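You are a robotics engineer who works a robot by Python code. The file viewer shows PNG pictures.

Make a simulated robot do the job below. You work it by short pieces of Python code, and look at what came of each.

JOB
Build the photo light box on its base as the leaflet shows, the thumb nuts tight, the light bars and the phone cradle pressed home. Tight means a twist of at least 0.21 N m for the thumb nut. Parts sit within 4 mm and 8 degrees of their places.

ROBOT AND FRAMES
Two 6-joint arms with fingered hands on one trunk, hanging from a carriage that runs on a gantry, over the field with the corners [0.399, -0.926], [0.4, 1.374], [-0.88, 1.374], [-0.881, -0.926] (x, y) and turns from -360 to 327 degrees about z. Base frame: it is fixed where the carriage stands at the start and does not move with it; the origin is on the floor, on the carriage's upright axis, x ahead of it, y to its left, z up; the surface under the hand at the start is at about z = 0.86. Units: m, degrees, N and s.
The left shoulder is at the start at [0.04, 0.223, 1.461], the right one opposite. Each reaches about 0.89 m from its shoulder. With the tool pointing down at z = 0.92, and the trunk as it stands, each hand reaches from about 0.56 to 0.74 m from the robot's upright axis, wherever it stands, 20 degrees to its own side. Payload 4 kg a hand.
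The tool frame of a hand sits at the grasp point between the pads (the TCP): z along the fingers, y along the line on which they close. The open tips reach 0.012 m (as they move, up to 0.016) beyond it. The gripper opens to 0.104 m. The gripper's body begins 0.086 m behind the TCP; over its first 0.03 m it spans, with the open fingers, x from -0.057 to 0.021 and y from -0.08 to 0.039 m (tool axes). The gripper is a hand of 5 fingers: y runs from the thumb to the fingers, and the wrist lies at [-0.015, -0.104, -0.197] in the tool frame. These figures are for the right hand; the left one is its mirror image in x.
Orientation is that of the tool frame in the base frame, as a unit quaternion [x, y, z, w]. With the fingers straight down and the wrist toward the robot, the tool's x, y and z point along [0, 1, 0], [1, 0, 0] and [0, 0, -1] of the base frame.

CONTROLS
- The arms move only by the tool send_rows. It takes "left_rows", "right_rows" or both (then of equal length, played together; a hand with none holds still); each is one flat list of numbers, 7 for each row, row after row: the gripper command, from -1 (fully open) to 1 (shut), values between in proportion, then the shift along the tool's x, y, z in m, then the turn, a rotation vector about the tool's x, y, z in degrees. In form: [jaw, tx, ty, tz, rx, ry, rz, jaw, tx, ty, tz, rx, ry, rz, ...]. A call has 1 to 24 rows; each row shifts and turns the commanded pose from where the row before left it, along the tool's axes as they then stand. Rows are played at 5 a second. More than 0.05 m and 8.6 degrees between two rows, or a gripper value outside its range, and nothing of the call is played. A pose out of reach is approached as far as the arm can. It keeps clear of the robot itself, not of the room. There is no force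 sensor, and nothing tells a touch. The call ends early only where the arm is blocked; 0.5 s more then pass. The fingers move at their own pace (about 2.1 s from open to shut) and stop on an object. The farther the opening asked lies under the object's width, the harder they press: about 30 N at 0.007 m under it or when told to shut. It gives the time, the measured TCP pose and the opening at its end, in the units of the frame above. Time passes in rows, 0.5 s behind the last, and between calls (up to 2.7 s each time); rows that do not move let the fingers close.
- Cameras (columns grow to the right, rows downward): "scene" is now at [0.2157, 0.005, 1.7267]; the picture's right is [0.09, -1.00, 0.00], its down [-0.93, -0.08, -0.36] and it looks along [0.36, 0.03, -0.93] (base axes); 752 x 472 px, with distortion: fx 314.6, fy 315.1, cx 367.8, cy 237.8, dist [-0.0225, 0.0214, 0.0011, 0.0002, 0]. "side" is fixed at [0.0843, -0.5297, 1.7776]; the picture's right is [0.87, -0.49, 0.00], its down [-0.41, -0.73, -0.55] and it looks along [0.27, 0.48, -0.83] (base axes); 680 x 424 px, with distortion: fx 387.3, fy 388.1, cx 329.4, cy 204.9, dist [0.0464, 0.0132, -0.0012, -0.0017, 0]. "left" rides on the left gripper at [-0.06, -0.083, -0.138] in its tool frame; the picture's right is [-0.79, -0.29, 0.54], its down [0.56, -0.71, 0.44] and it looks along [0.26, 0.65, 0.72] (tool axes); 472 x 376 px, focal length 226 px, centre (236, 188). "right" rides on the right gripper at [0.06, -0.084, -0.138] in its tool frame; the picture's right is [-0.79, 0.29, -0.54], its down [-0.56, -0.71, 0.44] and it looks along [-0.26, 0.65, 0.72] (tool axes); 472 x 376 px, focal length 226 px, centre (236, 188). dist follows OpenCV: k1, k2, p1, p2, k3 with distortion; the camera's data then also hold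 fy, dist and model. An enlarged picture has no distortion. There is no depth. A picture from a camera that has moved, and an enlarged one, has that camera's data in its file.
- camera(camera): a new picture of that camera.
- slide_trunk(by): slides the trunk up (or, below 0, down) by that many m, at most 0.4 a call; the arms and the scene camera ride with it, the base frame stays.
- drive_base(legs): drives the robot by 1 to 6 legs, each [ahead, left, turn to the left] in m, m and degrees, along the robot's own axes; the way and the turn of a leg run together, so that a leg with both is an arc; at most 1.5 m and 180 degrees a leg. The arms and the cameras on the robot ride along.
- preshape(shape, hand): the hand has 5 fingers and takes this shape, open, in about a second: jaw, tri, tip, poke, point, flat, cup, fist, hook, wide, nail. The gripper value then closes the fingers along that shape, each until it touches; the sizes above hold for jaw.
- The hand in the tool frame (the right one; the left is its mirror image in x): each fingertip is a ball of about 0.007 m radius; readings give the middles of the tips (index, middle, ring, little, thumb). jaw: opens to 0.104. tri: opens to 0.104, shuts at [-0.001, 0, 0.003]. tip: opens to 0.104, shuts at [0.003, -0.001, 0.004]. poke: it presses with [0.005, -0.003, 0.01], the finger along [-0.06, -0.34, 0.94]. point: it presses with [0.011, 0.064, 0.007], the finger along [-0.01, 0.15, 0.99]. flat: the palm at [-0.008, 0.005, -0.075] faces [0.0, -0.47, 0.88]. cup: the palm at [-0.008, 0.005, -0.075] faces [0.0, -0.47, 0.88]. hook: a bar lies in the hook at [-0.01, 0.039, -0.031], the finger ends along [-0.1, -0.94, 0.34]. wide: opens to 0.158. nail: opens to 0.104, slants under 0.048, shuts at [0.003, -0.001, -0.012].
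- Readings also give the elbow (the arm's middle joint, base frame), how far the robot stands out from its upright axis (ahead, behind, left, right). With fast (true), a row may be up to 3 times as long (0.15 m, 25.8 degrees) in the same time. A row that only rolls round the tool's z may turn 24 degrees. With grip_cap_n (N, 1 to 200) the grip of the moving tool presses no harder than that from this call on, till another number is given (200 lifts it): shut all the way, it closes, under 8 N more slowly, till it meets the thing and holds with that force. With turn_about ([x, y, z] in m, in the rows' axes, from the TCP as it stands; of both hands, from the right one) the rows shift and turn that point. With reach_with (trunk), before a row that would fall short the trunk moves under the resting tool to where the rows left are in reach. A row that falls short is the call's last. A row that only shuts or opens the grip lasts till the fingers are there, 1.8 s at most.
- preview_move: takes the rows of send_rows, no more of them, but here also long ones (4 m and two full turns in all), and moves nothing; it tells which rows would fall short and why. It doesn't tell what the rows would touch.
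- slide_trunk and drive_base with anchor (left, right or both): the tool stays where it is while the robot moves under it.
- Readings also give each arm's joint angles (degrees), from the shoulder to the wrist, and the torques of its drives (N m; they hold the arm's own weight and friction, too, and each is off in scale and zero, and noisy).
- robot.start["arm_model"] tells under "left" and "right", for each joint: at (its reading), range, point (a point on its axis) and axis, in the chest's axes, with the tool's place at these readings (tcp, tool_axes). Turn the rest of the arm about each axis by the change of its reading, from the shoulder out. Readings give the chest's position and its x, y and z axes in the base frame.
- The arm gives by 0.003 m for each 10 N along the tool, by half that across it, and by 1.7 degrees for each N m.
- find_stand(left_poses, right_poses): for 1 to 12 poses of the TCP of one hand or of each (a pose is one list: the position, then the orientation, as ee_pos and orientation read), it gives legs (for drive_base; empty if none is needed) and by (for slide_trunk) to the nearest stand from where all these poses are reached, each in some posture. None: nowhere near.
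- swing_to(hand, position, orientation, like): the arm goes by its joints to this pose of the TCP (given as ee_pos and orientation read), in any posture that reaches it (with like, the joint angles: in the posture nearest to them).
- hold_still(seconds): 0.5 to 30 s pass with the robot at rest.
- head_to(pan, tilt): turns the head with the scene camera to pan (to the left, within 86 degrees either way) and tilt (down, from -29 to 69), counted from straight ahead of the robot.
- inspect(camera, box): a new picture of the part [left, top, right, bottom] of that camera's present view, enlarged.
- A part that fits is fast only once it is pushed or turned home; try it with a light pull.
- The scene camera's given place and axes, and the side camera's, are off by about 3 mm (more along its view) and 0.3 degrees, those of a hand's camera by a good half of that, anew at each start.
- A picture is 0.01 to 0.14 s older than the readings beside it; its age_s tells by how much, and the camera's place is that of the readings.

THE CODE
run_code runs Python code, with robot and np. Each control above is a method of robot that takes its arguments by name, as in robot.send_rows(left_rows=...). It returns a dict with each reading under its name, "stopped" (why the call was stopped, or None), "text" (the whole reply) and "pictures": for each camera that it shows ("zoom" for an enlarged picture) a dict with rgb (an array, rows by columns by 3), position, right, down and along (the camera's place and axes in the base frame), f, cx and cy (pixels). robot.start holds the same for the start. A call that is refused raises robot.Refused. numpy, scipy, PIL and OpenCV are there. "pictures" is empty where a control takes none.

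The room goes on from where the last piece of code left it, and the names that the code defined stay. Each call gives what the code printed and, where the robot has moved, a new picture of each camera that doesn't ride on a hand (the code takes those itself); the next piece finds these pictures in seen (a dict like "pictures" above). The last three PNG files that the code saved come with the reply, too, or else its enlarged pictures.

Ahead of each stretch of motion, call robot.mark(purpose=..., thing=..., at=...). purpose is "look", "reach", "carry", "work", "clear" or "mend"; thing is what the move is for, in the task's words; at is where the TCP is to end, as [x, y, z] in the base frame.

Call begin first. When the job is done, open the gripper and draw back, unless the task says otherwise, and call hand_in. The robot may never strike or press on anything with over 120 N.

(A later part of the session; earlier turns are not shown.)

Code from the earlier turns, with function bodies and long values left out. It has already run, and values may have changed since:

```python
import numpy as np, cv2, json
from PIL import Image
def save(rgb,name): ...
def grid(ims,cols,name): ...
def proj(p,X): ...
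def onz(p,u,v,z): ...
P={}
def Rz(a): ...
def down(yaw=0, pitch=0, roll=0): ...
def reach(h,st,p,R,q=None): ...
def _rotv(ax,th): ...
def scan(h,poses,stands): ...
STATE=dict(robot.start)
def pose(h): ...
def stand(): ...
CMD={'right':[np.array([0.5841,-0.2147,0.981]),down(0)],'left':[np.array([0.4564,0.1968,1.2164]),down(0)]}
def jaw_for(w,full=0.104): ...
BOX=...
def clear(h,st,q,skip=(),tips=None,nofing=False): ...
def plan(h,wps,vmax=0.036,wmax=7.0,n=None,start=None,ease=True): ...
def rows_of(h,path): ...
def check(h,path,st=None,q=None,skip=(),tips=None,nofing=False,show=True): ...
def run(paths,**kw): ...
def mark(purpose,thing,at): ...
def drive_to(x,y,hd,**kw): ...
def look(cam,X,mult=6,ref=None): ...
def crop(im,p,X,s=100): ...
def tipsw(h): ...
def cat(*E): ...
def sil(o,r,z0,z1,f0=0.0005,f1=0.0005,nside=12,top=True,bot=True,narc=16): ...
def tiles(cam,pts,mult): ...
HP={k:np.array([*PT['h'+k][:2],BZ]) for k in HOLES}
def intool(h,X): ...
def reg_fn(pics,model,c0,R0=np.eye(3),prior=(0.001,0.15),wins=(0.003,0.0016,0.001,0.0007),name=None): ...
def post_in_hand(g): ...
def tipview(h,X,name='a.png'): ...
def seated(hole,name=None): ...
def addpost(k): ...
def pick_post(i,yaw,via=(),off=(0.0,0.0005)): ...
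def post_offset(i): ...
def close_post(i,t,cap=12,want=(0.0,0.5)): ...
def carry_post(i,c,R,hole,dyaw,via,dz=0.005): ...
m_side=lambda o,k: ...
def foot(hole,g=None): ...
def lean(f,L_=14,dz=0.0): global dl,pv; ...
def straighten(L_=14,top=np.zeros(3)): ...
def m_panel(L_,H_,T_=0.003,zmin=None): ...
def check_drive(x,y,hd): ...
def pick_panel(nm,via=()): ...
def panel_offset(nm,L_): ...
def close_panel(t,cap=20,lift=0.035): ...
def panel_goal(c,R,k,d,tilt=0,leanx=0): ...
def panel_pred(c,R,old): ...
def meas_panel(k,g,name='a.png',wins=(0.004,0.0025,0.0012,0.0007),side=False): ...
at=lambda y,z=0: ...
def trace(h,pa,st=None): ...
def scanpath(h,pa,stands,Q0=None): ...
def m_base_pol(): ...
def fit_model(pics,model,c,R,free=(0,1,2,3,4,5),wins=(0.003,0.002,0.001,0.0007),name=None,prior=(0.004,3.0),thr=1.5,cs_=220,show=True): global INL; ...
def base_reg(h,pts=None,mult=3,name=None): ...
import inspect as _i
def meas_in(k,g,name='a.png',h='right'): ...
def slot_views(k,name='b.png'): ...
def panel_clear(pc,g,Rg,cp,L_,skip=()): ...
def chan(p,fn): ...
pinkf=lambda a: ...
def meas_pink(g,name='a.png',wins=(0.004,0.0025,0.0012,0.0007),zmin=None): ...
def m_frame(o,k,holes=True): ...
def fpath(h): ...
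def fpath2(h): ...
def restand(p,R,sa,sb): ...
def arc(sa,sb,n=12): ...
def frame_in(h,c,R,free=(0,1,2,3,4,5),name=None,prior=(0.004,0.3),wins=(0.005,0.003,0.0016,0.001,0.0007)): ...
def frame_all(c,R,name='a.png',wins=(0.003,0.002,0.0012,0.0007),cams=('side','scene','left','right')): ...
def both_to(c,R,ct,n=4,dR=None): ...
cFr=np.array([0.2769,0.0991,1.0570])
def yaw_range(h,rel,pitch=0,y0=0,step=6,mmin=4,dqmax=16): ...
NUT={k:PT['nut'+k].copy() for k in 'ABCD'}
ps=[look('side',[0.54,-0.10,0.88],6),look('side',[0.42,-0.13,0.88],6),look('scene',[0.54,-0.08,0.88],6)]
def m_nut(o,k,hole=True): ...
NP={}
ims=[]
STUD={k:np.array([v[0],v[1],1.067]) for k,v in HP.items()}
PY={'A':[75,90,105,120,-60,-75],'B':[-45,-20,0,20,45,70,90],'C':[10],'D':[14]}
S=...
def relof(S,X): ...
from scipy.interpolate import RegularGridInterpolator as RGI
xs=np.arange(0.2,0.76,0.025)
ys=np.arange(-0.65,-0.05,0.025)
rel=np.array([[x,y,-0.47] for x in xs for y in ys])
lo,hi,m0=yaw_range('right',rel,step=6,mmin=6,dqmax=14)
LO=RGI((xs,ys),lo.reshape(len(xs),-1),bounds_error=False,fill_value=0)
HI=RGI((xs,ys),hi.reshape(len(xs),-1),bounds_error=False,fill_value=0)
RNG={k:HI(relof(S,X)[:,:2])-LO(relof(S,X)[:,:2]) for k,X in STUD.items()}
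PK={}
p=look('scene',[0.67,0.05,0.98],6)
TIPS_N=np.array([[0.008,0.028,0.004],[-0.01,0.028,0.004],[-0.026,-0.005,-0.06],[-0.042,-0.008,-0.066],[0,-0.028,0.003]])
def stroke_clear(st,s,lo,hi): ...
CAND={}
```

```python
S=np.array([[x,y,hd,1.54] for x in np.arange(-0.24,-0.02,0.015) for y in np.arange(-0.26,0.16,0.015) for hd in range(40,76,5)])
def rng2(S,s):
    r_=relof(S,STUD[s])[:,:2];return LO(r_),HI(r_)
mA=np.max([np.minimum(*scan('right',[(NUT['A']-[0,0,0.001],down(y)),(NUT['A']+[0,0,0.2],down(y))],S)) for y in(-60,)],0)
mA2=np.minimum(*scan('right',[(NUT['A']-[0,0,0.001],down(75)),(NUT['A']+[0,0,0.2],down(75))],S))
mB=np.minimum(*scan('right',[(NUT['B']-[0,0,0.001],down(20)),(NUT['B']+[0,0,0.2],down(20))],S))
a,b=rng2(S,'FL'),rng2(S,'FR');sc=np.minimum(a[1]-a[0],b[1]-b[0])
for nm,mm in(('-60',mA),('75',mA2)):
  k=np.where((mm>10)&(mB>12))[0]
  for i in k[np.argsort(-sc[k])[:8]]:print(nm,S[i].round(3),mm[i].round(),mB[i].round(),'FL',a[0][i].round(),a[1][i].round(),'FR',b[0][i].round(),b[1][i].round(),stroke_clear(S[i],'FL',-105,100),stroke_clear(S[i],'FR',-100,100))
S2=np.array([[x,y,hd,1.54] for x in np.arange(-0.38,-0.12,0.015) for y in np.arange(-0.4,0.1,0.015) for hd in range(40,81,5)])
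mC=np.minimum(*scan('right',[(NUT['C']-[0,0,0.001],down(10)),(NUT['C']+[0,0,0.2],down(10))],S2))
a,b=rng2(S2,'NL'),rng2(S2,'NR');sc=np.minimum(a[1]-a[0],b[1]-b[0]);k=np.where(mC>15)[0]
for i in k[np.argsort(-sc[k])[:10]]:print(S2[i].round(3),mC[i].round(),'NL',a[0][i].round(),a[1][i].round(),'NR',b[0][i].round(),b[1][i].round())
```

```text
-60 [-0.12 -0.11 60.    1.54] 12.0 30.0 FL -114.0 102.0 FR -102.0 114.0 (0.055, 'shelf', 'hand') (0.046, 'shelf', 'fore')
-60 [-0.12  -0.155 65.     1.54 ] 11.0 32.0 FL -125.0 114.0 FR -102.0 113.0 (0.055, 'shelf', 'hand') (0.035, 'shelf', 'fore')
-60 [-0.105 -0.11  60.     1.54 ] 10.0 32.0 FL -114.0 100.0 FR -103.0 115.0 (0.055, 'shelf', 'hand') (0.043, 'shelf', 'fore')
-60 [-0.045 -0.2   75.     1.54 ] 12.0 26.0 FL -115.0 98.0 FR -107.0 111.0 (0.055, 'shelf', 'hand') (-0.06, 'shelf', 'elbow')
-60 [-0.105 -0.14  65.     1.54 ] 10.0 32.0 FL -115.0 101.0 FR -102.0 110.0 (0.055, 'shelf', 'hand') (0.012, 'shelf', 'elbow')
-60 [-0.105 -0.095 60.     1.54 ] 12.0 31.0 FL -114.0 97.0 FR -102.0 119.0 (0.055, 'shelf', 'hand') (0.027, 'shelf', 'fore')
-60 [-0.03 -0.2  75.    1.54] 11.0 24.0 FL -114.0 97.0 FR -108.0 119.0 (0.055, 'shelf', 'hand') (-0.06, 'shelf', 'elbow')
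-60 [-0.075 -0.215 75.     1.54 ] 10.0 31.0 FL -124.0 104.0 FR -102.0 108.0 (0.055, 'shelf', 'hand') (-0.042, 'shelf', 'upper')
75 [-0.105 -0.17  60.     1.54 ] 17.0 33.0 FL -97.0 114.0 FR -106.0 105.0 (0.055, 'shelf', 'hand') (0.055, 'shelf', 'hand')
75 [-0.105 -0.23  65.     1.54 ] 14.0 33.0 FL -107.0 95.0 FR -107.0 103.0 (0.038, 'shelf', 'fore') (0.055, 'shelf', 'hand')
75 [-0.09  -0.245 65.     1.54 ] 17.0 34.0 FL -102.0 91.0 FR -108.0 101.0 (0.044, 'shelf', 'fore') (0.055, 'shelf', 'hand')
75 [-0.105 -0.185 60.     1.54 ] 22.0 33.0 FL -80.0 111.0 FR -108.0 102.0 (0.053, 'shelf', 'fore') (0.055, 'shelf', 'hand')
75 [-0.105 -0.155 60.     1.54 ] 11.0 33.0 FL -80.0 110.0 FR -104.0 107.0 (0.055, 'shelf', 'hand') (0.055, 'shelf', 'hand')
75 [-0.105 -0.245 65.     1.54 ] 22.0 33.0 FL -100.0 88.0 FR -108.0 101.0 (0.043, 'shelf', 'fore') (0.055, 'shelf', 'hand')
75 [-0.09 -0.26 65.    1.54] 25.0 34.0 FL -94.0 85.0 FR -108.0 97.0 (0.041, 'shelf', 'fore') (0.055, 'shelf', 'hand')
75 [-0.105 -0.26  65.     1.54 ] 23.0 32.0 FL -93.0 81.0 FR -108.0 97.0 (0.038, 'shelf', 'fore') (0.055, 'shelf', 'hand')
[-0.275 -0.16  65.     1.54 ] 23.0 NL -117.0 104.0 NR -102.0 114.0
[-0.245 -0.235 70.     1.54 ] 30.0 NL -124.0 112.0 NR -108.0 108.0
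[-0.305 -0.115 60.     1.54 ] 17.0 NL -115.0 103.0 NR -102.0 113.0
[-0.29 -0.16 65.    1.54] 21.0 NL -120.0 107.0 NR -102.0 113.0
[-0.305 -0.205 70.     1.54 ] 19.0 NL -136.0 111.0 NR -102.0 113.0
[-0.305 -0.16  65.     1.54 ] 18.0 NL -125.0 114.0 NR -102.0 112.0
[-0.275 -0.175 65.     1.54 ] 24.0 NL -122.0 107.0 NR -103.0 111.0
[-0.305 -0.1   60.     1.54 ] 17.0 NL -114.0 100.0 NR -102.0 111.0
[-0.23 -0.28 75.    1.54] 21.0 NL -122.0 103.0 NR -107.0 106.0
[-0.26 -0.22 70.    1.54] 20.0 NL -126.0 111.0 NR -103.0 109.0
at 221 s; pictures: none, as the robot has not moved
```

```python
ST1=np.array([-0.112,-0.172,61.5,1.5415]);s0=stand()
def relpose(st,x,y,z,yaw):return Rz(st[2])@np.array([x,y,0])+[st[0],st[1],z],down(st[2]+yaw)
tr=relpose(s0,0.56,-0.33,1.125,0);tl=relpose(s0,0.47,0.36,1.125,-5)
pr0,pl0=CMD['right'][0].copy(),CMD['left'][0].copy();Rr0,Rl0=CMD['right'][1].copy(),CMD['left'][1].copy()
jr,jl=jaw_for(0.072),jaw_for(0.062);jn=jaw_for(0.042)
ra=[(pr0,Rr0,jaw_for(0.058)),(pr0,Rr0,jr)];la=[(pl0,Rl0,jaw_for(0.048)),(pl0,Rl0,jl)]
rb=plan('right',[(pr0+[0,0,0.035],Rr0,jr),(pr0+[-0.03,-0.01,0.062],Rr0,jr),(tr[0],tr[1],jn)],start=ra[-1],n=13)
lb=plan('left',[(pl0+[0,0,0.035],Rl0,jl),(pl0+[0,0.035,0.065],Rl0,jl),(tl[0],tl[1],jl)],start=la[-1],n=13)
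qr=check('right',rb[3:],tips=TIPS_N*[1,1.5,1]);ql=check('left',lb[3:],tips=TIPS_N*[-1,1.4,1])
for pa in(rb,lb):print(np.linalg.norm(np.diff([w[0] for w in pa],axis=0),axis=1).round(3))
for st in arc(s0,ST1,8):print(st.round(2),(Rz(st[2])@[0.56,-0.33,0]+[st[0],st[1],0]).round(2),clear('right',st,qr,tips=TIPS_N),clear('left',st,ql,tips=TIPS_N*[-1,1.4,1]))
```

```text
right 10 rows; joint margin (12.2, 0, array([ 41., -11.,  57.,  13., -67., -36.])) clear (0.037, 'top', 'f0', 0) max step 12.6 end [ 16.  10.  99.  10. -77.   2.]
left 10 rows; joint margin (14.7, 0, array([ 39.,  -8.,  64.,  20., -77., -48.])) clear (0.042, 'top', 'f0', 0) max step 17.3 end [ -1.  25. 116.  23. -75.   6.]
[0.013 0.016 0.018 0.023 0.021 0.025 0.029 0.034 0.038 0.042 0.035 0.012]
[0.015 0.018 0.027 0.026 0.027 0.031 0.036 0.04  0.044 0.049 0.039 0.014]
[ -0.28   0.55 -38.9    1.54] [-0.05 -0.06  0.  ] (0.194, 'top', 'f0') (0.118, 'shelf', 'wmotor')
[ -0.34   0.44 -24.55   1.54] [ 0.04 -0.09  0.  ] (0.128, 'top', 'f0') (0.223, 'rails', 'f0')
[ -0.37   0.33 -10.21   1.54] [ 0.12 -0.1   0.  ] (0.081, 'postNR', 'f0') (0.232, 'rails', 'f0')
[-0.37  0.21  4.13  1.54] [ 0.21 -0.08  0.  ] (0.068, 'top', 'f0') (0.238, 'table', 'f1')
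[-0.34  0.09 18.47  1.54] [ 0.29 -0.04  0.  ] (0.056, 'top', 'f0') (0.258, 'table', 'f0')
[-0.29 -0.02 32.82  1.54] [0.36 0.01 0.  ] (0.051, 'postFR', 'f1') (0.297, 'table', 'f0')
[-0.21 -0.1  47.16  1.54] [0.41 0.08 0.  ] (0.031, 'shelf', 'wmotor') (0.343, 'table', 'f0')
[-0.11 -0.17 61.5   1.54] [0.45 0.16 0.  ] (0.006, 'shelf', 'wmotor') (0.384, 'table', 'f0')
at 221 s; pictures: none, as the robot has not moved
```

```python
tr=relpose(s0,0.47,-0.36,1.11,-35)
rb=plan('right',[(pr0+[0,0,0.035],Rr0,jr),(pr0+[-0.03,-0.01,0.054],Rr0,jr),(tr[0],tr[1],jn)],start=ra[-1],n=17)
lb=plan('left',[(pl0+[0,0,0.035],Rl0,jl),(pl0+[0,0.035,0.065],Rl0,jl),(tl[0],tl[1],jl)],start=la[-1],n=17)
qr=check('right',rb[3:],tips=TIPS_N*[1,1.5,1]);ql=check('left',lb[3:],tips=TIPS_N*[-1,1.4,1])
rr=np.array(rows_of('right',ra+rb)).reshape(-1,7);print(np.linalg.norm(rr[:,1:4],axis=1).max(),np.linalg.norm(rr[:,4:],axis=1).max())
for st in arc(s0,ST1,10):print(st.round(2),(Rz(st[2])@[0.47,-0.36,0]+[st[0],st[1],0]).round(2),clear('right',st,qr,tips=TIPS_N),clear('left',st,ql,tips=TIPS_N*[-1,1.4,1]))
```

```text
right 14 rows; joint margin (12.3, 0, array([ 41., -11.,  57.,  13., -67., -36.])) clear (0.032, 'postNR', 'f1', 3) max step 12.4 end [  2.   7. 109. -15. -81.  35.]
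left 14 rows; joint margin (13.8, 0, array([ 41.,  -9.,  56.,  20., -72., -49.])) clear (0.026, 'top', 'f0', 0) max step 10.0 end [ -1.  25. 116.  23. -75.   6.]
0.035883386877187624 6.7989398627149225
[ -0.28   0.55 -38.9    1.54] [-0.14 -0.03  0.  ] (0.284, 'top', 'f0') (0.118, 'shelf', 'wmotor')
[ -0.32   0.47 -27.74   1.54] [-0.08 -0.07  0.  ] (0.228, 'top', 'f0') (0.199, 'shelf', 'wmotor')
[ -0.36   0.38 -16.59   1.54] [-0.01 -0.1   0.  ] (0.174, 'top', 'f0') (0.228, 'rails', 'f0')
[-0.37  0.29 -5.43  1.54] [ 0.06 -0.12  0.  ] (0.126, 'top', 'f0') (0.236, 'rails', 'f0')
[-0.37  0.19  5.72  1.54] [ 0.13 -0.12  0.  ] (0.097, 'top', 'f0') (0.239, 'table', 'f0')
[-0.35  0.1  16.88  1.54] [ 0.21 -0.1   0.  ] (0.073, 'postNR', 'f4') (0.254, 'table', 'f0')
[-0.31  0.02 28.03  1.54] [ 0.27 -0.08  0.  ] (0.057, 'top', 'f0') (0.283, 'table', 'f0')
[-0.26 -0.06 39.19  1.54] [ 0.33 -0.04  0.  ] (0.029, 'postFR', 'f0') (0.317, 'table', 'f0')
[-0.19 -0.12 50.34  1.54] [0.39 0.01 0.  ] (0.032, 'postFR', 'f4') (0.352, 'table', 'f0')
[-0.11 -0.17 61.5   1.54] [0.43 0.07 0.  ] (0.03, 'shelf', 'wmotor') (0.384, 'table', 'f0')
at 221 s; pictures: none, as the robot has not moved
```

```python
mark('clear','top frame',tr[0])
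run({'right':ra+rb,'left':la+lb},grip_cap_n=20)
P['frame_on']=[look('side',cFr,4)]
mark('reach','thumb nut',NUT['B'])
drive_to(*ST1[:3])
s0=stand()
for s in('FL','FR'):
    r_=relof(s0[None],STUD[s])[:,:2];print(s,r_,yaw_range('right',np.c_[r_,[-0.47]],mmin=5,dqmax=14)[:2])
for n,y in(('A',75),('B',20)):print(n,reach('right',s0,NUT[n]-[0,0,0.001],down(y)))
```

```text
right tcp [-0.1356 -0.032   1.1089] err mm [-0.2 -2.1 -1.1] deg [-0.29 -0.39  0.11] open 0.042 q [  1.8   6.9 109.5 -14.5 -80.5  35.1] t 226.5
left tcp [0.3206 0.532  1.1249] err mm [ 4.   1.5 -0.1] deg [-0.3   0.12 -0.31] open 0.0617 q [ -1.2  25.8 115.4  24.2 -74.6   6.2] t 226.5
stand [-0.1159 -0.1976 60.1506  1.5394] [-0.1122, -0.1991, 60.0]
right tcp [0.4322 0.0288 1.1089] err mm [ 1.9 -2.1  0.4] deg [ 0.23 -0.28  0.01] open 0.042 q [  1.8   6.9 109.5 -14.5 -80.5  35.1] t 231.1
left tcp [-0.1949  0.3916  1.1261] err mm [-0.7  2.4  2.6] deg [ 0.04 -0.25 -0.32] open 0.0617 q [ -1.2  25.8 115.4  24.1 -74.7   6.1] t 231.1
FL [[ 0.5988 -0.2177]] (array([-108.]), array([102.]))
FR [[ 0.3996 -0.3321]] (array([-108.]), array([102.]))
A (np.float64(-5.837013077814208), array([ 21.9466,  36.8922,  23.226 ,  86.8135, -44.7308, -85.2883]))
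B (38.424366633142085, array([ 10.4341,  15.4244,  51.7   , -14.6324, -34.4617,  51.2619]))
at 231 s; pictures: scene, side, 1476_zoom.png
```

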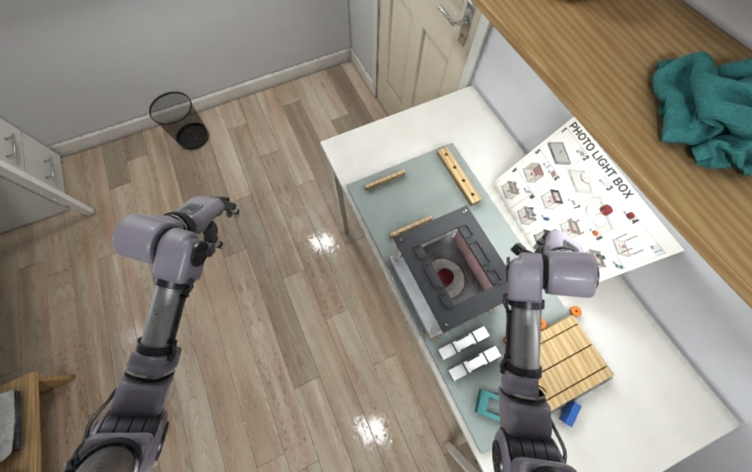

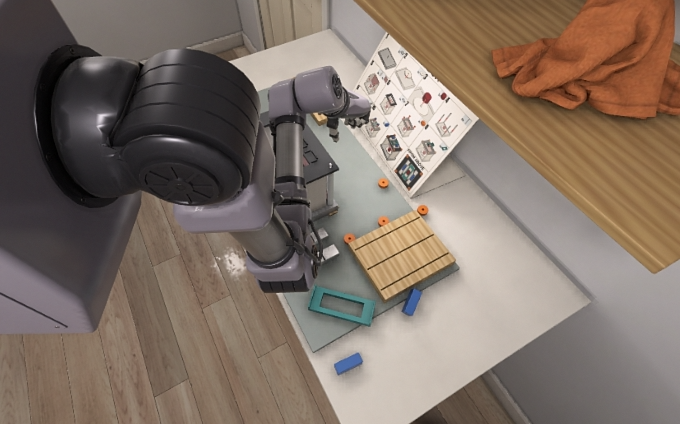

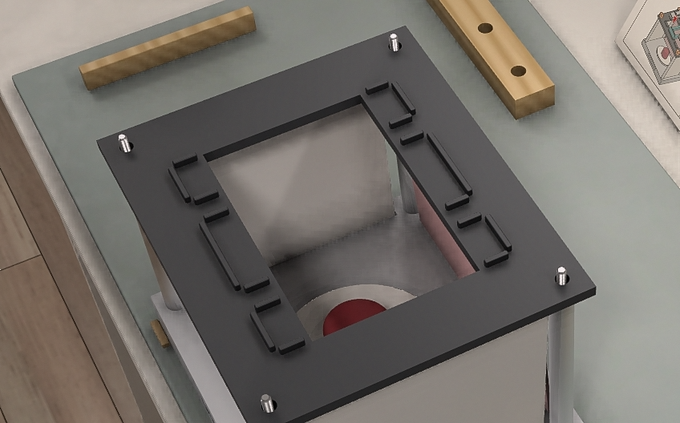

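```python
def nut_pose(k,yaw,dz=0.001):
    Rg=down(yaw);return NP[k][0]+Rg@[0.0005,0.0007,0]+[0,0,dz],Rg
g,Rg=nut_pose('B',20)
pa=plan('right',[(np.array([0.50,0.0,1.06]),Rg),(g+[-0.003,0,0.05],Rg),(g,Rg)],vmax=0.034)
check('right',pa,tips=TIPS_N,skip=('table',))
mark('reach','thumb nut',g)
run({'right':pa})
print(((tipsw('right')[[0,1,4]]-NP['B'][0])*1000).round(1))
orange=lambda a:np.clip((a[...,0]-a[...,2])/(a.mean(2)+10),0,0.8)*300
def nutviews(X,name='a.png',cams=('right','scene','side'),sz=None):
    ims=[]
    for cam in cams:
        try:
            p=look(cam,X,4 if cam=='right' else 6);im=p['rgb'] if cam=='right' else crop(p['rgb'],p,X,90);ims.append(cv2.resize(im,(600*im.shape[1]//im.shape[0],600),interpolation=cv2.INTER_CUBIC))
        except Exception as e:print(cam,e)
    grid(ims,3,name)
nutviews(NP['B'][0])
```

```text
right 12 rows; joint margin (30.9, 0, array([  2.,   8., 109., -14., -81.,  36.])) clear (0.009, 'leaf0', 'f1', 10) max step 7.3 end [ 10.  15.  52. -14. -35.  51.]
right tcp [ 0.5452 -0.021   0.89  ] err mm [ 2.4 -1.1  0.7] deg [ 0.56 -0.39  0.36] open 0.042 q [ 10.1  15.7  52.2 -14.1 -34.   51. ] t 233.9
[[ 26.9  16.8  -1.7]
 [ 32.4   0.1  -2.5]
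 [-24.1 -10.7  -1.1]]
at 234 s; pictures: scene, side
```

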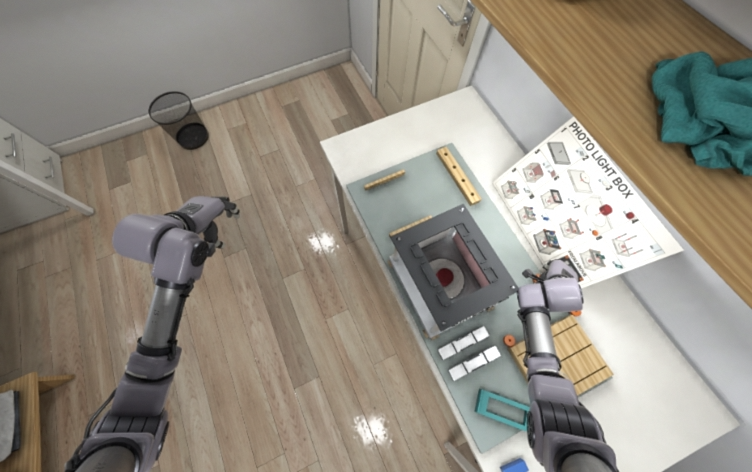

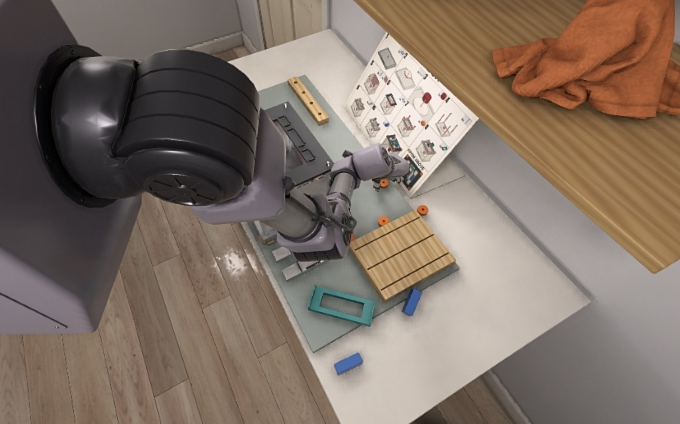

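```python
import os;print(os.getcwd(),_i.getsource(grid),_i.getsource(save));print([(f,os.path.getsize(f)) for f in os.listdir('.') if f.endswith('.png') and len(f)<8])
nutviews(NP['B'][0],'b.png')
```

```text
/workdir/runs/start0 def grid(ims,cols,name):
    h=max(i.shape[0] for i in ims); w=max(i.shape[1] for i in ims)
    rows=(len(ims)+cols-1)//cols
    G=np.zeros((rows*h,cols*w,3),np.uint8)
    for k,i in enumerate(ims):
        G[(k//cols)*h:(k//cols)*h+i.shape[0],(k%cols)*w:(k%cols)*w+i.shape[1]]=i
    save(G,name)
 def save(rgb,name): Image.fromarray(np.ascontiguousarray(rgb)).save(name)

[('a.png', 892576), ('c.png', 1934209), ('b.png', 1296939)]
at 234 s; pictures: none, as the robot has not moved
```

```python
def save(rgb,name):
    s=1990/max(rgb.shape[:2])
    if s<1:rgb=cv2.resize(np.ascontiguousarray(rgb),None,fx=s,fy=s,interpolation=cv2.INTER_AREA)
    Image.fromarray(np.ascontiguousarray(rgb)).save(name)
nutviews(NP['B'][0],'b.png')
cN,RN=fit_model([look('right',NP['B'][0],4)],m_nut,NP['B'][0]+[-0.002,0,0],NP['B'][1],free=(0,1,5),wins=(0.003,0.0015,0.0008),prior=(0.004,5),name='a.png');print(intool('right',cN)*1000,intool('right',NP['B'][0])*1000)
```

```text
fit [ 0.5423 -0.0209  0.8883] rot [0.  0.  5.8] ['74/74']
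[ 1.0683 -2.7461  1.6498] [ 1.3575 -2.6112  1.6531]
at 234 s; pictures: b.png, a.png
```

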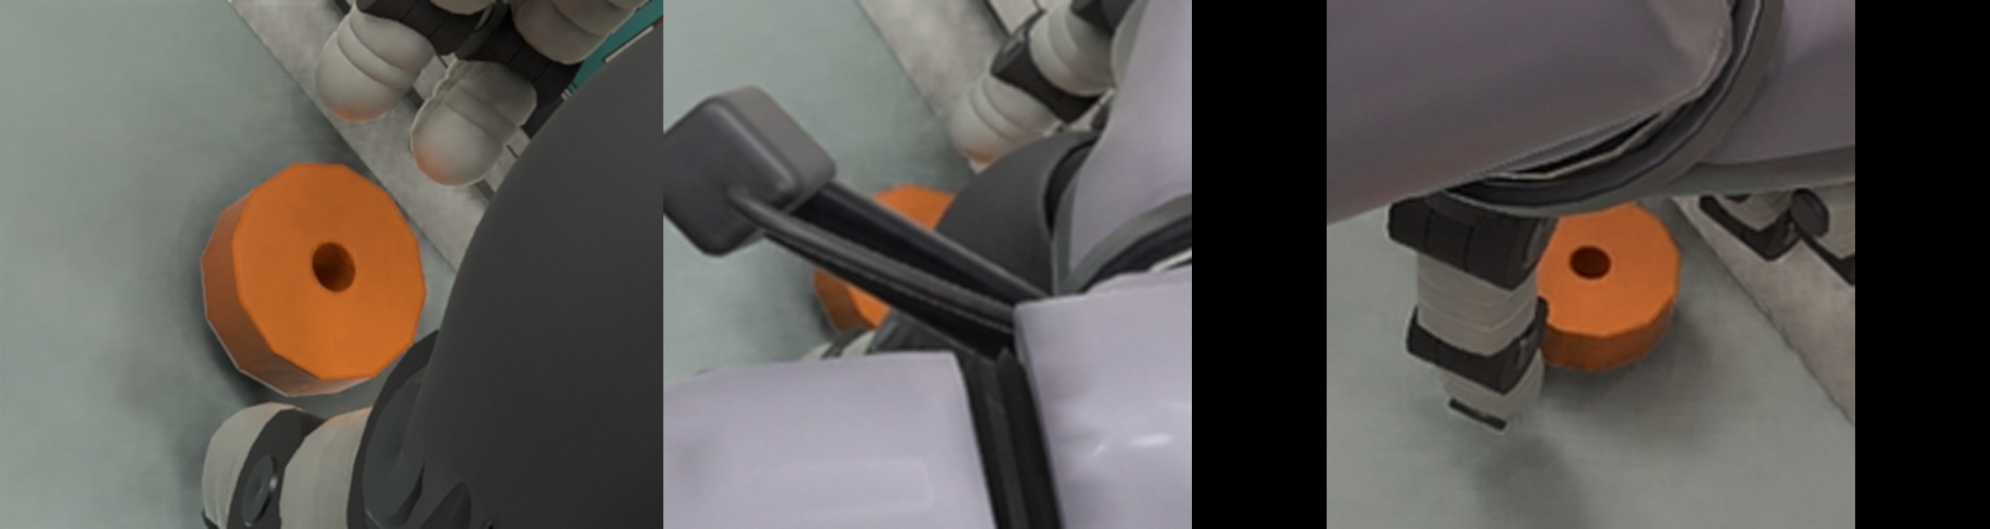

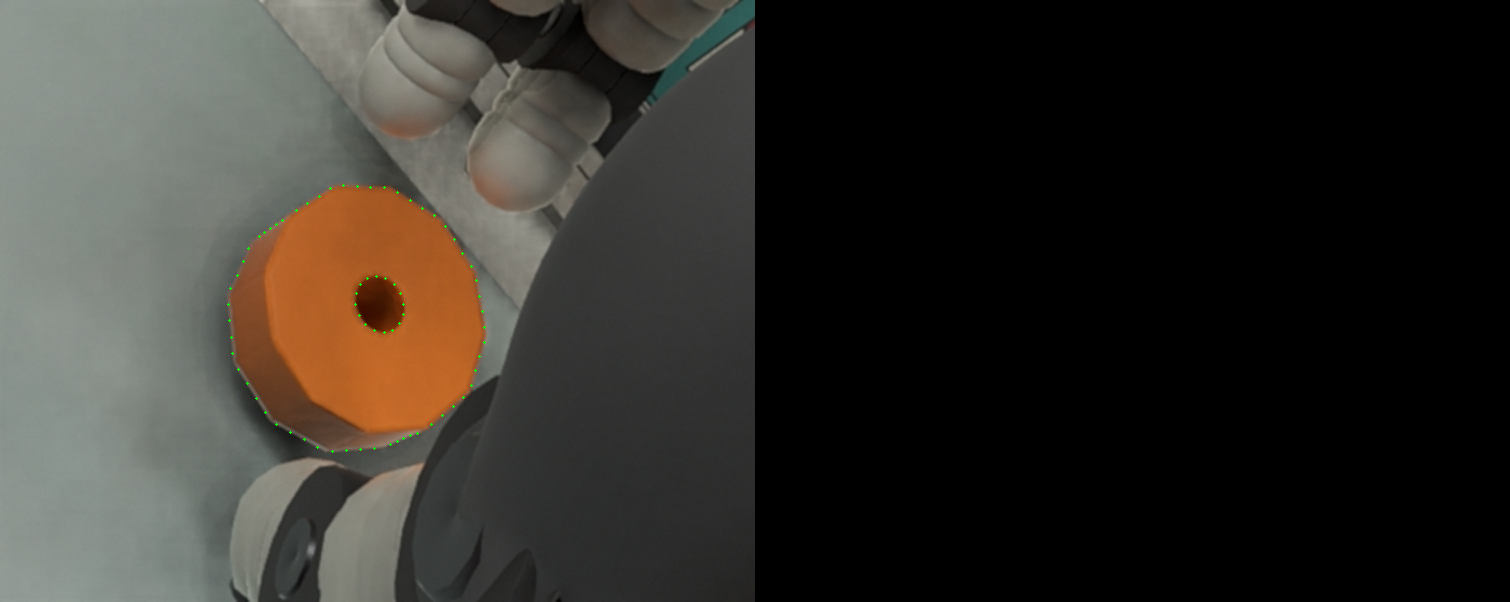

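```python
def close_nut(t,cap=15,tgt=(-0.5,-0.7,-1.1)):
    p0,R0_=CMD['right'];p1=p0+R0_@((np.array(t)-tgt)/1000)
    r=run({'right':[(p1,R0_,jaw_for(0.039)),(p1,R0_,jaw_for(0.033)),(p1,R0_,1.0),(p1,R0_,1.0)]},grip_cap_n=cap);print(STATE['right_fingertips'])
def nut_in_hand(c,R,name='a.png',wins=(0.002,0.0012,0.0006),free=(0,1,2,3,4,5)):
    p=look('right',c-[0,0,0.003],4)
    c,R=fit_model([p],m_nut,c,R,free=free,wins=wins,prior=(0.002,4),name=name)
    Rt=pose('right')[1];print('in tool',(intool('right',c)*1000).round(2),'axis in tool (deg)',np.degrees(Rt.T@-R[:,2])[:2].round(1));return c,R
close_nut(intool('right',cN)*1000)
cN,RN=nut_in_hand(cN,RN)
```

```text
right tcp [ 0.5431 -0.0207  0.8879] err mm [ 2.8 -1.6  1.3] deg [ 0.54 -0.23  0.36] open 0.022 q [ 10.4  15.4  51.3 -15.  -33.3  51.6] t 236.1
[[0.0071, 0.0186, 0.0039], [-0.0106, 0.0185, 0.004], [-0.0256, -0.0069, -0.0629], [-0.0419, -0.0101, -0.0672], [-0.0004, -0.0182, 0.003]]
fit [ 0.5418 -0.0204  0.8886] rot [-0.27  1.53  4.01] ['54/74']
in tool [ 0.72 -1.08 -0.68] axis in tool (deg) [-0.2 -1.9]
at 236 s; pictures: scene, side, a.png
```

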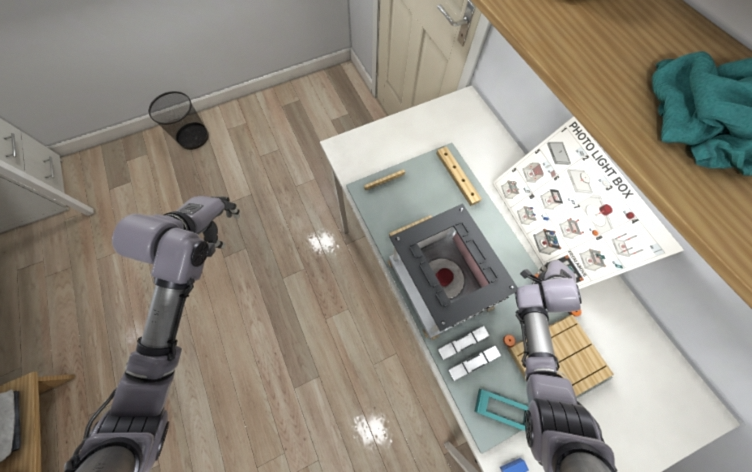

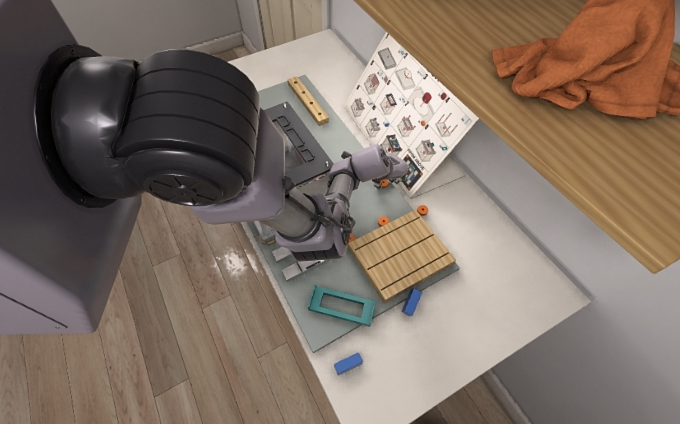

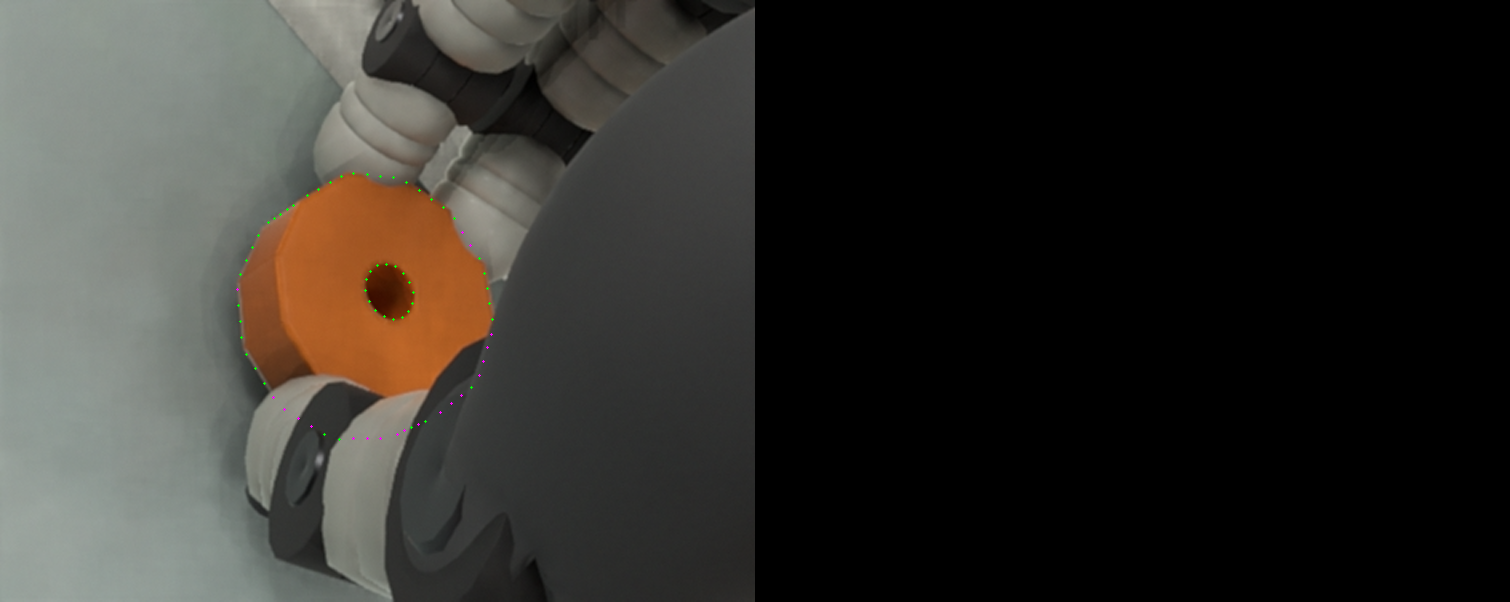

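```python
cFr,RFr=fit_model(P['frame_on'],m_frame,cFr,np.eye(3),free=(0,1,5),wins=(0.002,0.001,0.0007))
def m_stud(o,k,r=0.00275):return sil(o,r,-0.009,0,0.0003,0.0008,nside=6,bot=False,narc=8)
for s in STUD:
    c_,_=fit_model(P['frame_on'],m_stud,STUD[s],np.eye(3),free=(0,1),wins=(0.001,0.0006),show=False);print(s,((c_-STUD[s])*1000).round(2),INL)
hd=stand()[2];Y0=hd+95
g0=CMD['right'][0].copy();Rg=CMD['right'][1].copy()
tN=intool('right',cN);print(tN)
end=STUD['FL']+[0,0,0.014+0.018]-down(Y0)@tN
pa=plan('right',[(g0+[-0.002,0,0.04],Rg),(np.array([0.49,0.01,1.02]),down(35)),(np.array([0.44,0.07,1.105]),down(65)),(np.array([0.39,0.17,1.108]),down(120)),(end,down(Y0))],vmax=0.036,wmax=7.5)
check('right',pa,tips=TIPS_N*[1,0.7,1],skip=('table',));trace('right',pa[::3])
```

```text
fit [0.277  0.0993 1.057 ] rot [0.   0.   0.03] ['317/434']
FL [-0.75 -0.58  0.  ] 12
FR [-0.59 -0.32  0.  ] 12
NL [-0.41 -0.48  0.  ] 12
NR [-0.27 -0.38  0.  ] 15
[ 0.0007 -0.0011 -0.0007]
right 26 rows; joint margin (15.3, 24, array([  46.,    5.,   51.,   41., -100.,  -91.])) clear (0.017, 'leaf0', 'f1', 0) max step 9.1 end [  47.    4.   49.   40. -100.  -93.]
0 [ 0.54  -0.019  0.89 ] 38 [ 10.  15.  53. -15. -35.  51.]
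1 [ 0.534 -0.017  0.944] 40 [  5.  17.  71.  -8. -47.  44.]
2 [0.487 0.013 1.026] 40 [  0.  17.  94.   1. -61.  28.]
3 [0.452 0.053 1.094] 38 [  3.  18. 106.  13. -72.   9.]
4 [0.427 0.092 1.106] 39 [  9.  16. 104.  25. -76. -11.]
5 [0.408 0.129 1.107] 33 [ 16.  14.  97.  35. -82. -31.]
6 [0.393 0.163 1.108] 26 [ 25.  11.  86.  41. -89. -51.]
7 [0.38  0.191 1.106] 19 [ 35.   8.  71.  43. -96. -71.]
8 [0.371 0.213 1.099] 15 [  46.    5.   51.   41. -100.  -91.]
at 236 s; pictures: none, as the robot has not moved
```

```python
mark('carry','thumb nut',STUD['FL']+[0,0,0.012])
old=[CMD['right'][0].copy(),CMD['right'][1].copy()];pm=pose('right')
RtN=pm[1].T@RN
run({'right':pa})
def nut_pred():
    p,Rt=pose('right');return p+Rt@tN,Rt@RtN
cN,RN=nut_in_hand(*nut_pred(),name='b.png')
nutviews(STUD['FL']+[0,0,0.008],'a.png')
```

```text
right tcp [0.371  0.2139 1.0991] err mm [ 0.7 -0.6  0.8] deg [ 0.19 -0.29  0.09] open 0.0222 q [  46.5    4.6   50.4   40.3 -100.1  -92.5] t 242.1
fit [0.3708 0.2117 1.1001] rot [ -3.11  -0.34 138.96] ['56/74']
in tool [ 2.08 -0.73 -1.01] axis in tool (deg) [-0.1 -2.2]
at 242 s; pictures: scene, side, b.png, a.png
```

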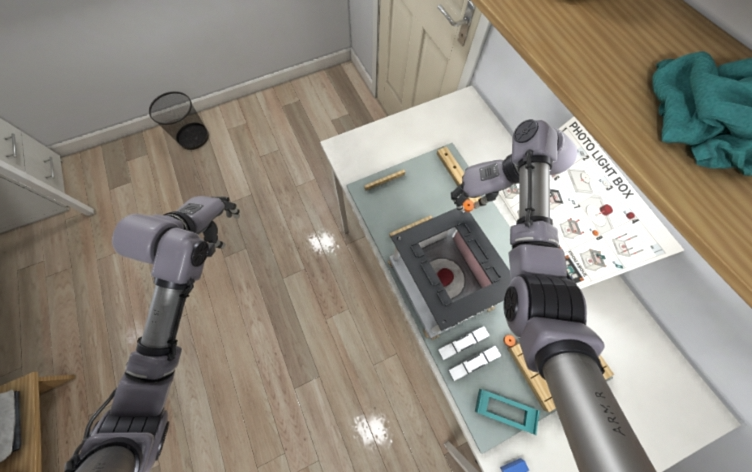

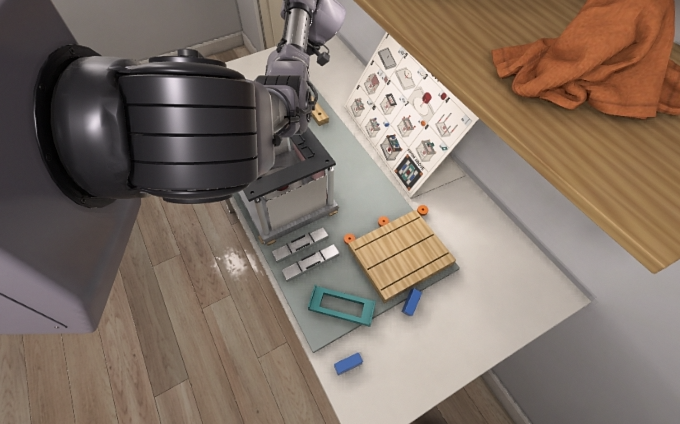

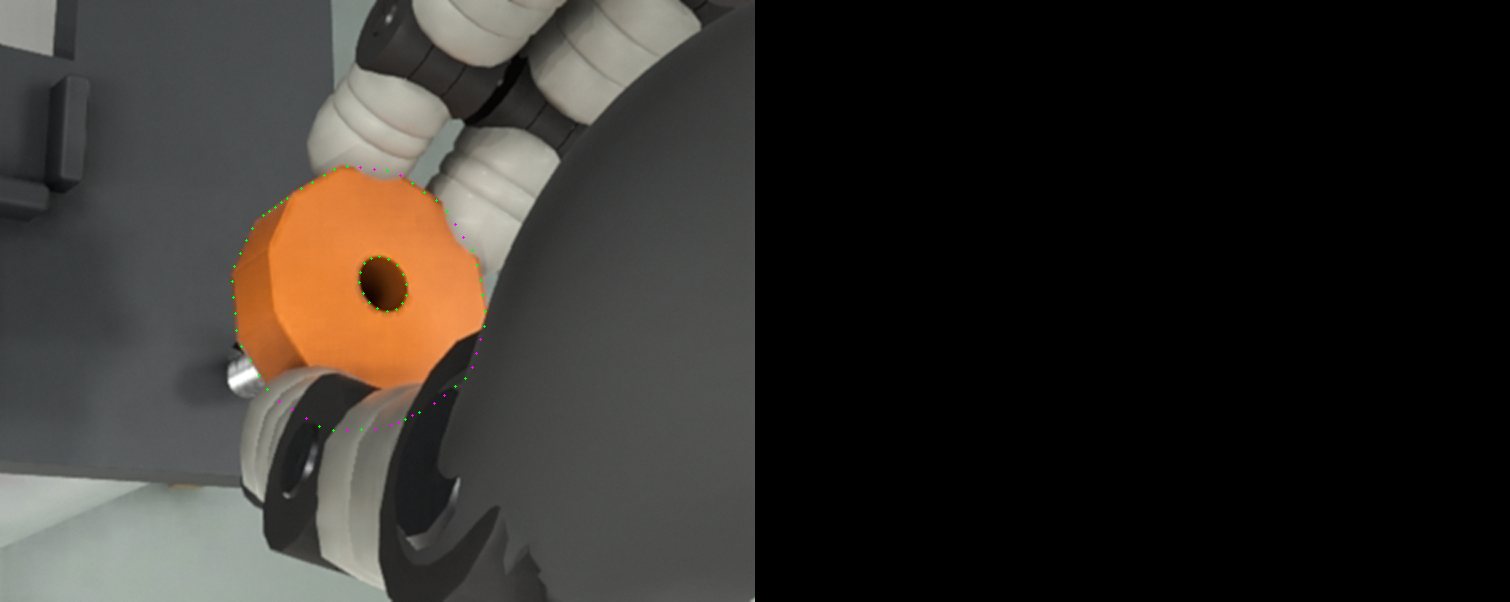

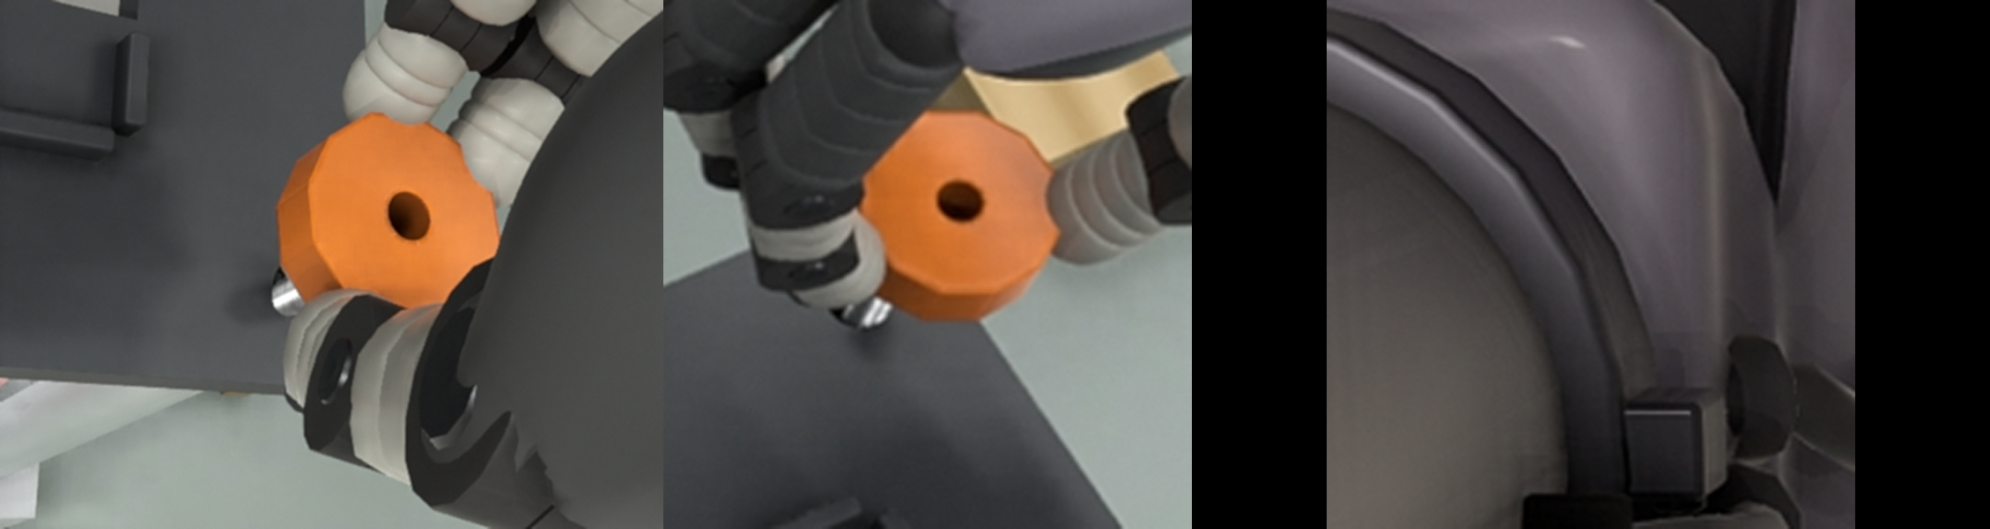

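```python
FP=[cFr+np.array(v) for v in([0.09,0.11,0],[0.09,-0.11,0],[-0.09,0.11,0],[-0.09,-0.11,0],[0.06,0,0],[-0.06,0,0],[0,0.09,0],[0,-0.09,0])]
def frame_reg(cam,name=None,near=None,wins=(0.005,0.003,0.0016,0.001,0.0007)):
    pts=FP if near is None else [near]+FP
    T=tiles(cam,pts,2.5 if cam in('left','right') else 6)
    f=reg_fn(T,lambda o,k:m_frame(o,k,False),cFr,RFr,name=name,wins=wins,prior=(0.0015,0.12));print('  inliers',INL);return f
def nut_meas(s,c,R,name='a.png',cams=('right','scene'),regname=None,wins=(0.0025,0.0015,0.001,0.0006),free=(0,1,2,3,4,5)):
    pics=[]
    for cam in cams:
        f=(lambda p:p) if cam=='side' else frame_reg(cam,regname if cam=='right' else None);pics.append(f(look(cam,c-[0,0,0.003],4 if cam=='right' else 6)))
    c,R=fit_model(pics,m_nut,c,R,free=free,wins=wins,prior=(0.003,4),show=False)
    ims=[]
    for p in pics:
        z=3 if p['rgb'].shape[1]>500 else 1.7;im=cv2.resize(p['rgb'],None,fx=z,fy=z,interpolation=cv2.INTER_CUBIC)
        for u,v in proj(p,c+m_nut(R.T@(p['position']-c),0)[0]@R.T)*z:cv2.circle(im,(int(u),int(v)),1,(0,0,255),-1)
        for u,v in proj(p,STUD[s]+m_stud(p['position']-STUD[s],0)[0])*z:cv2.circle(im,(int(u),int(v)),1,(0,255,0),-1)
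        u,v=(proj(p,c-[0,0,0.006])[0]*z).astype(int);ims.append(im[max(v-300,0):v+300,max(u-300,0):u+300])
    if name:grid(ims,3,name)
    b=c-R[:,2]*0.014
    print('nut',s,'bottom-stud top mm',((b-STUD[s])*1000).round(2),'tilt',np.degrees(R[:2,2]).round(1),'angle',round(np.degrees(np.arctan2(R[1,0],R[0,0])),1),'inl',INL);return c,R
cN,RN=nut_meas('FL',cN,RN,regname='b.png')
```

```text
camera off by [-2.   5.5 -4.6] [-0.44 -0.13  0.44]
  inliers 274
  camera off by [-5.3  2.6  8.2] [ 1.04 -0.32 -0.38]
  inliers 400
nut FL bottom-stud top mm [-0.73 -3.77 19.18] tilt [ 0.7 -0.9] angle 140.5 inl 70
at 242 s; pictures: b.png, a.png
```

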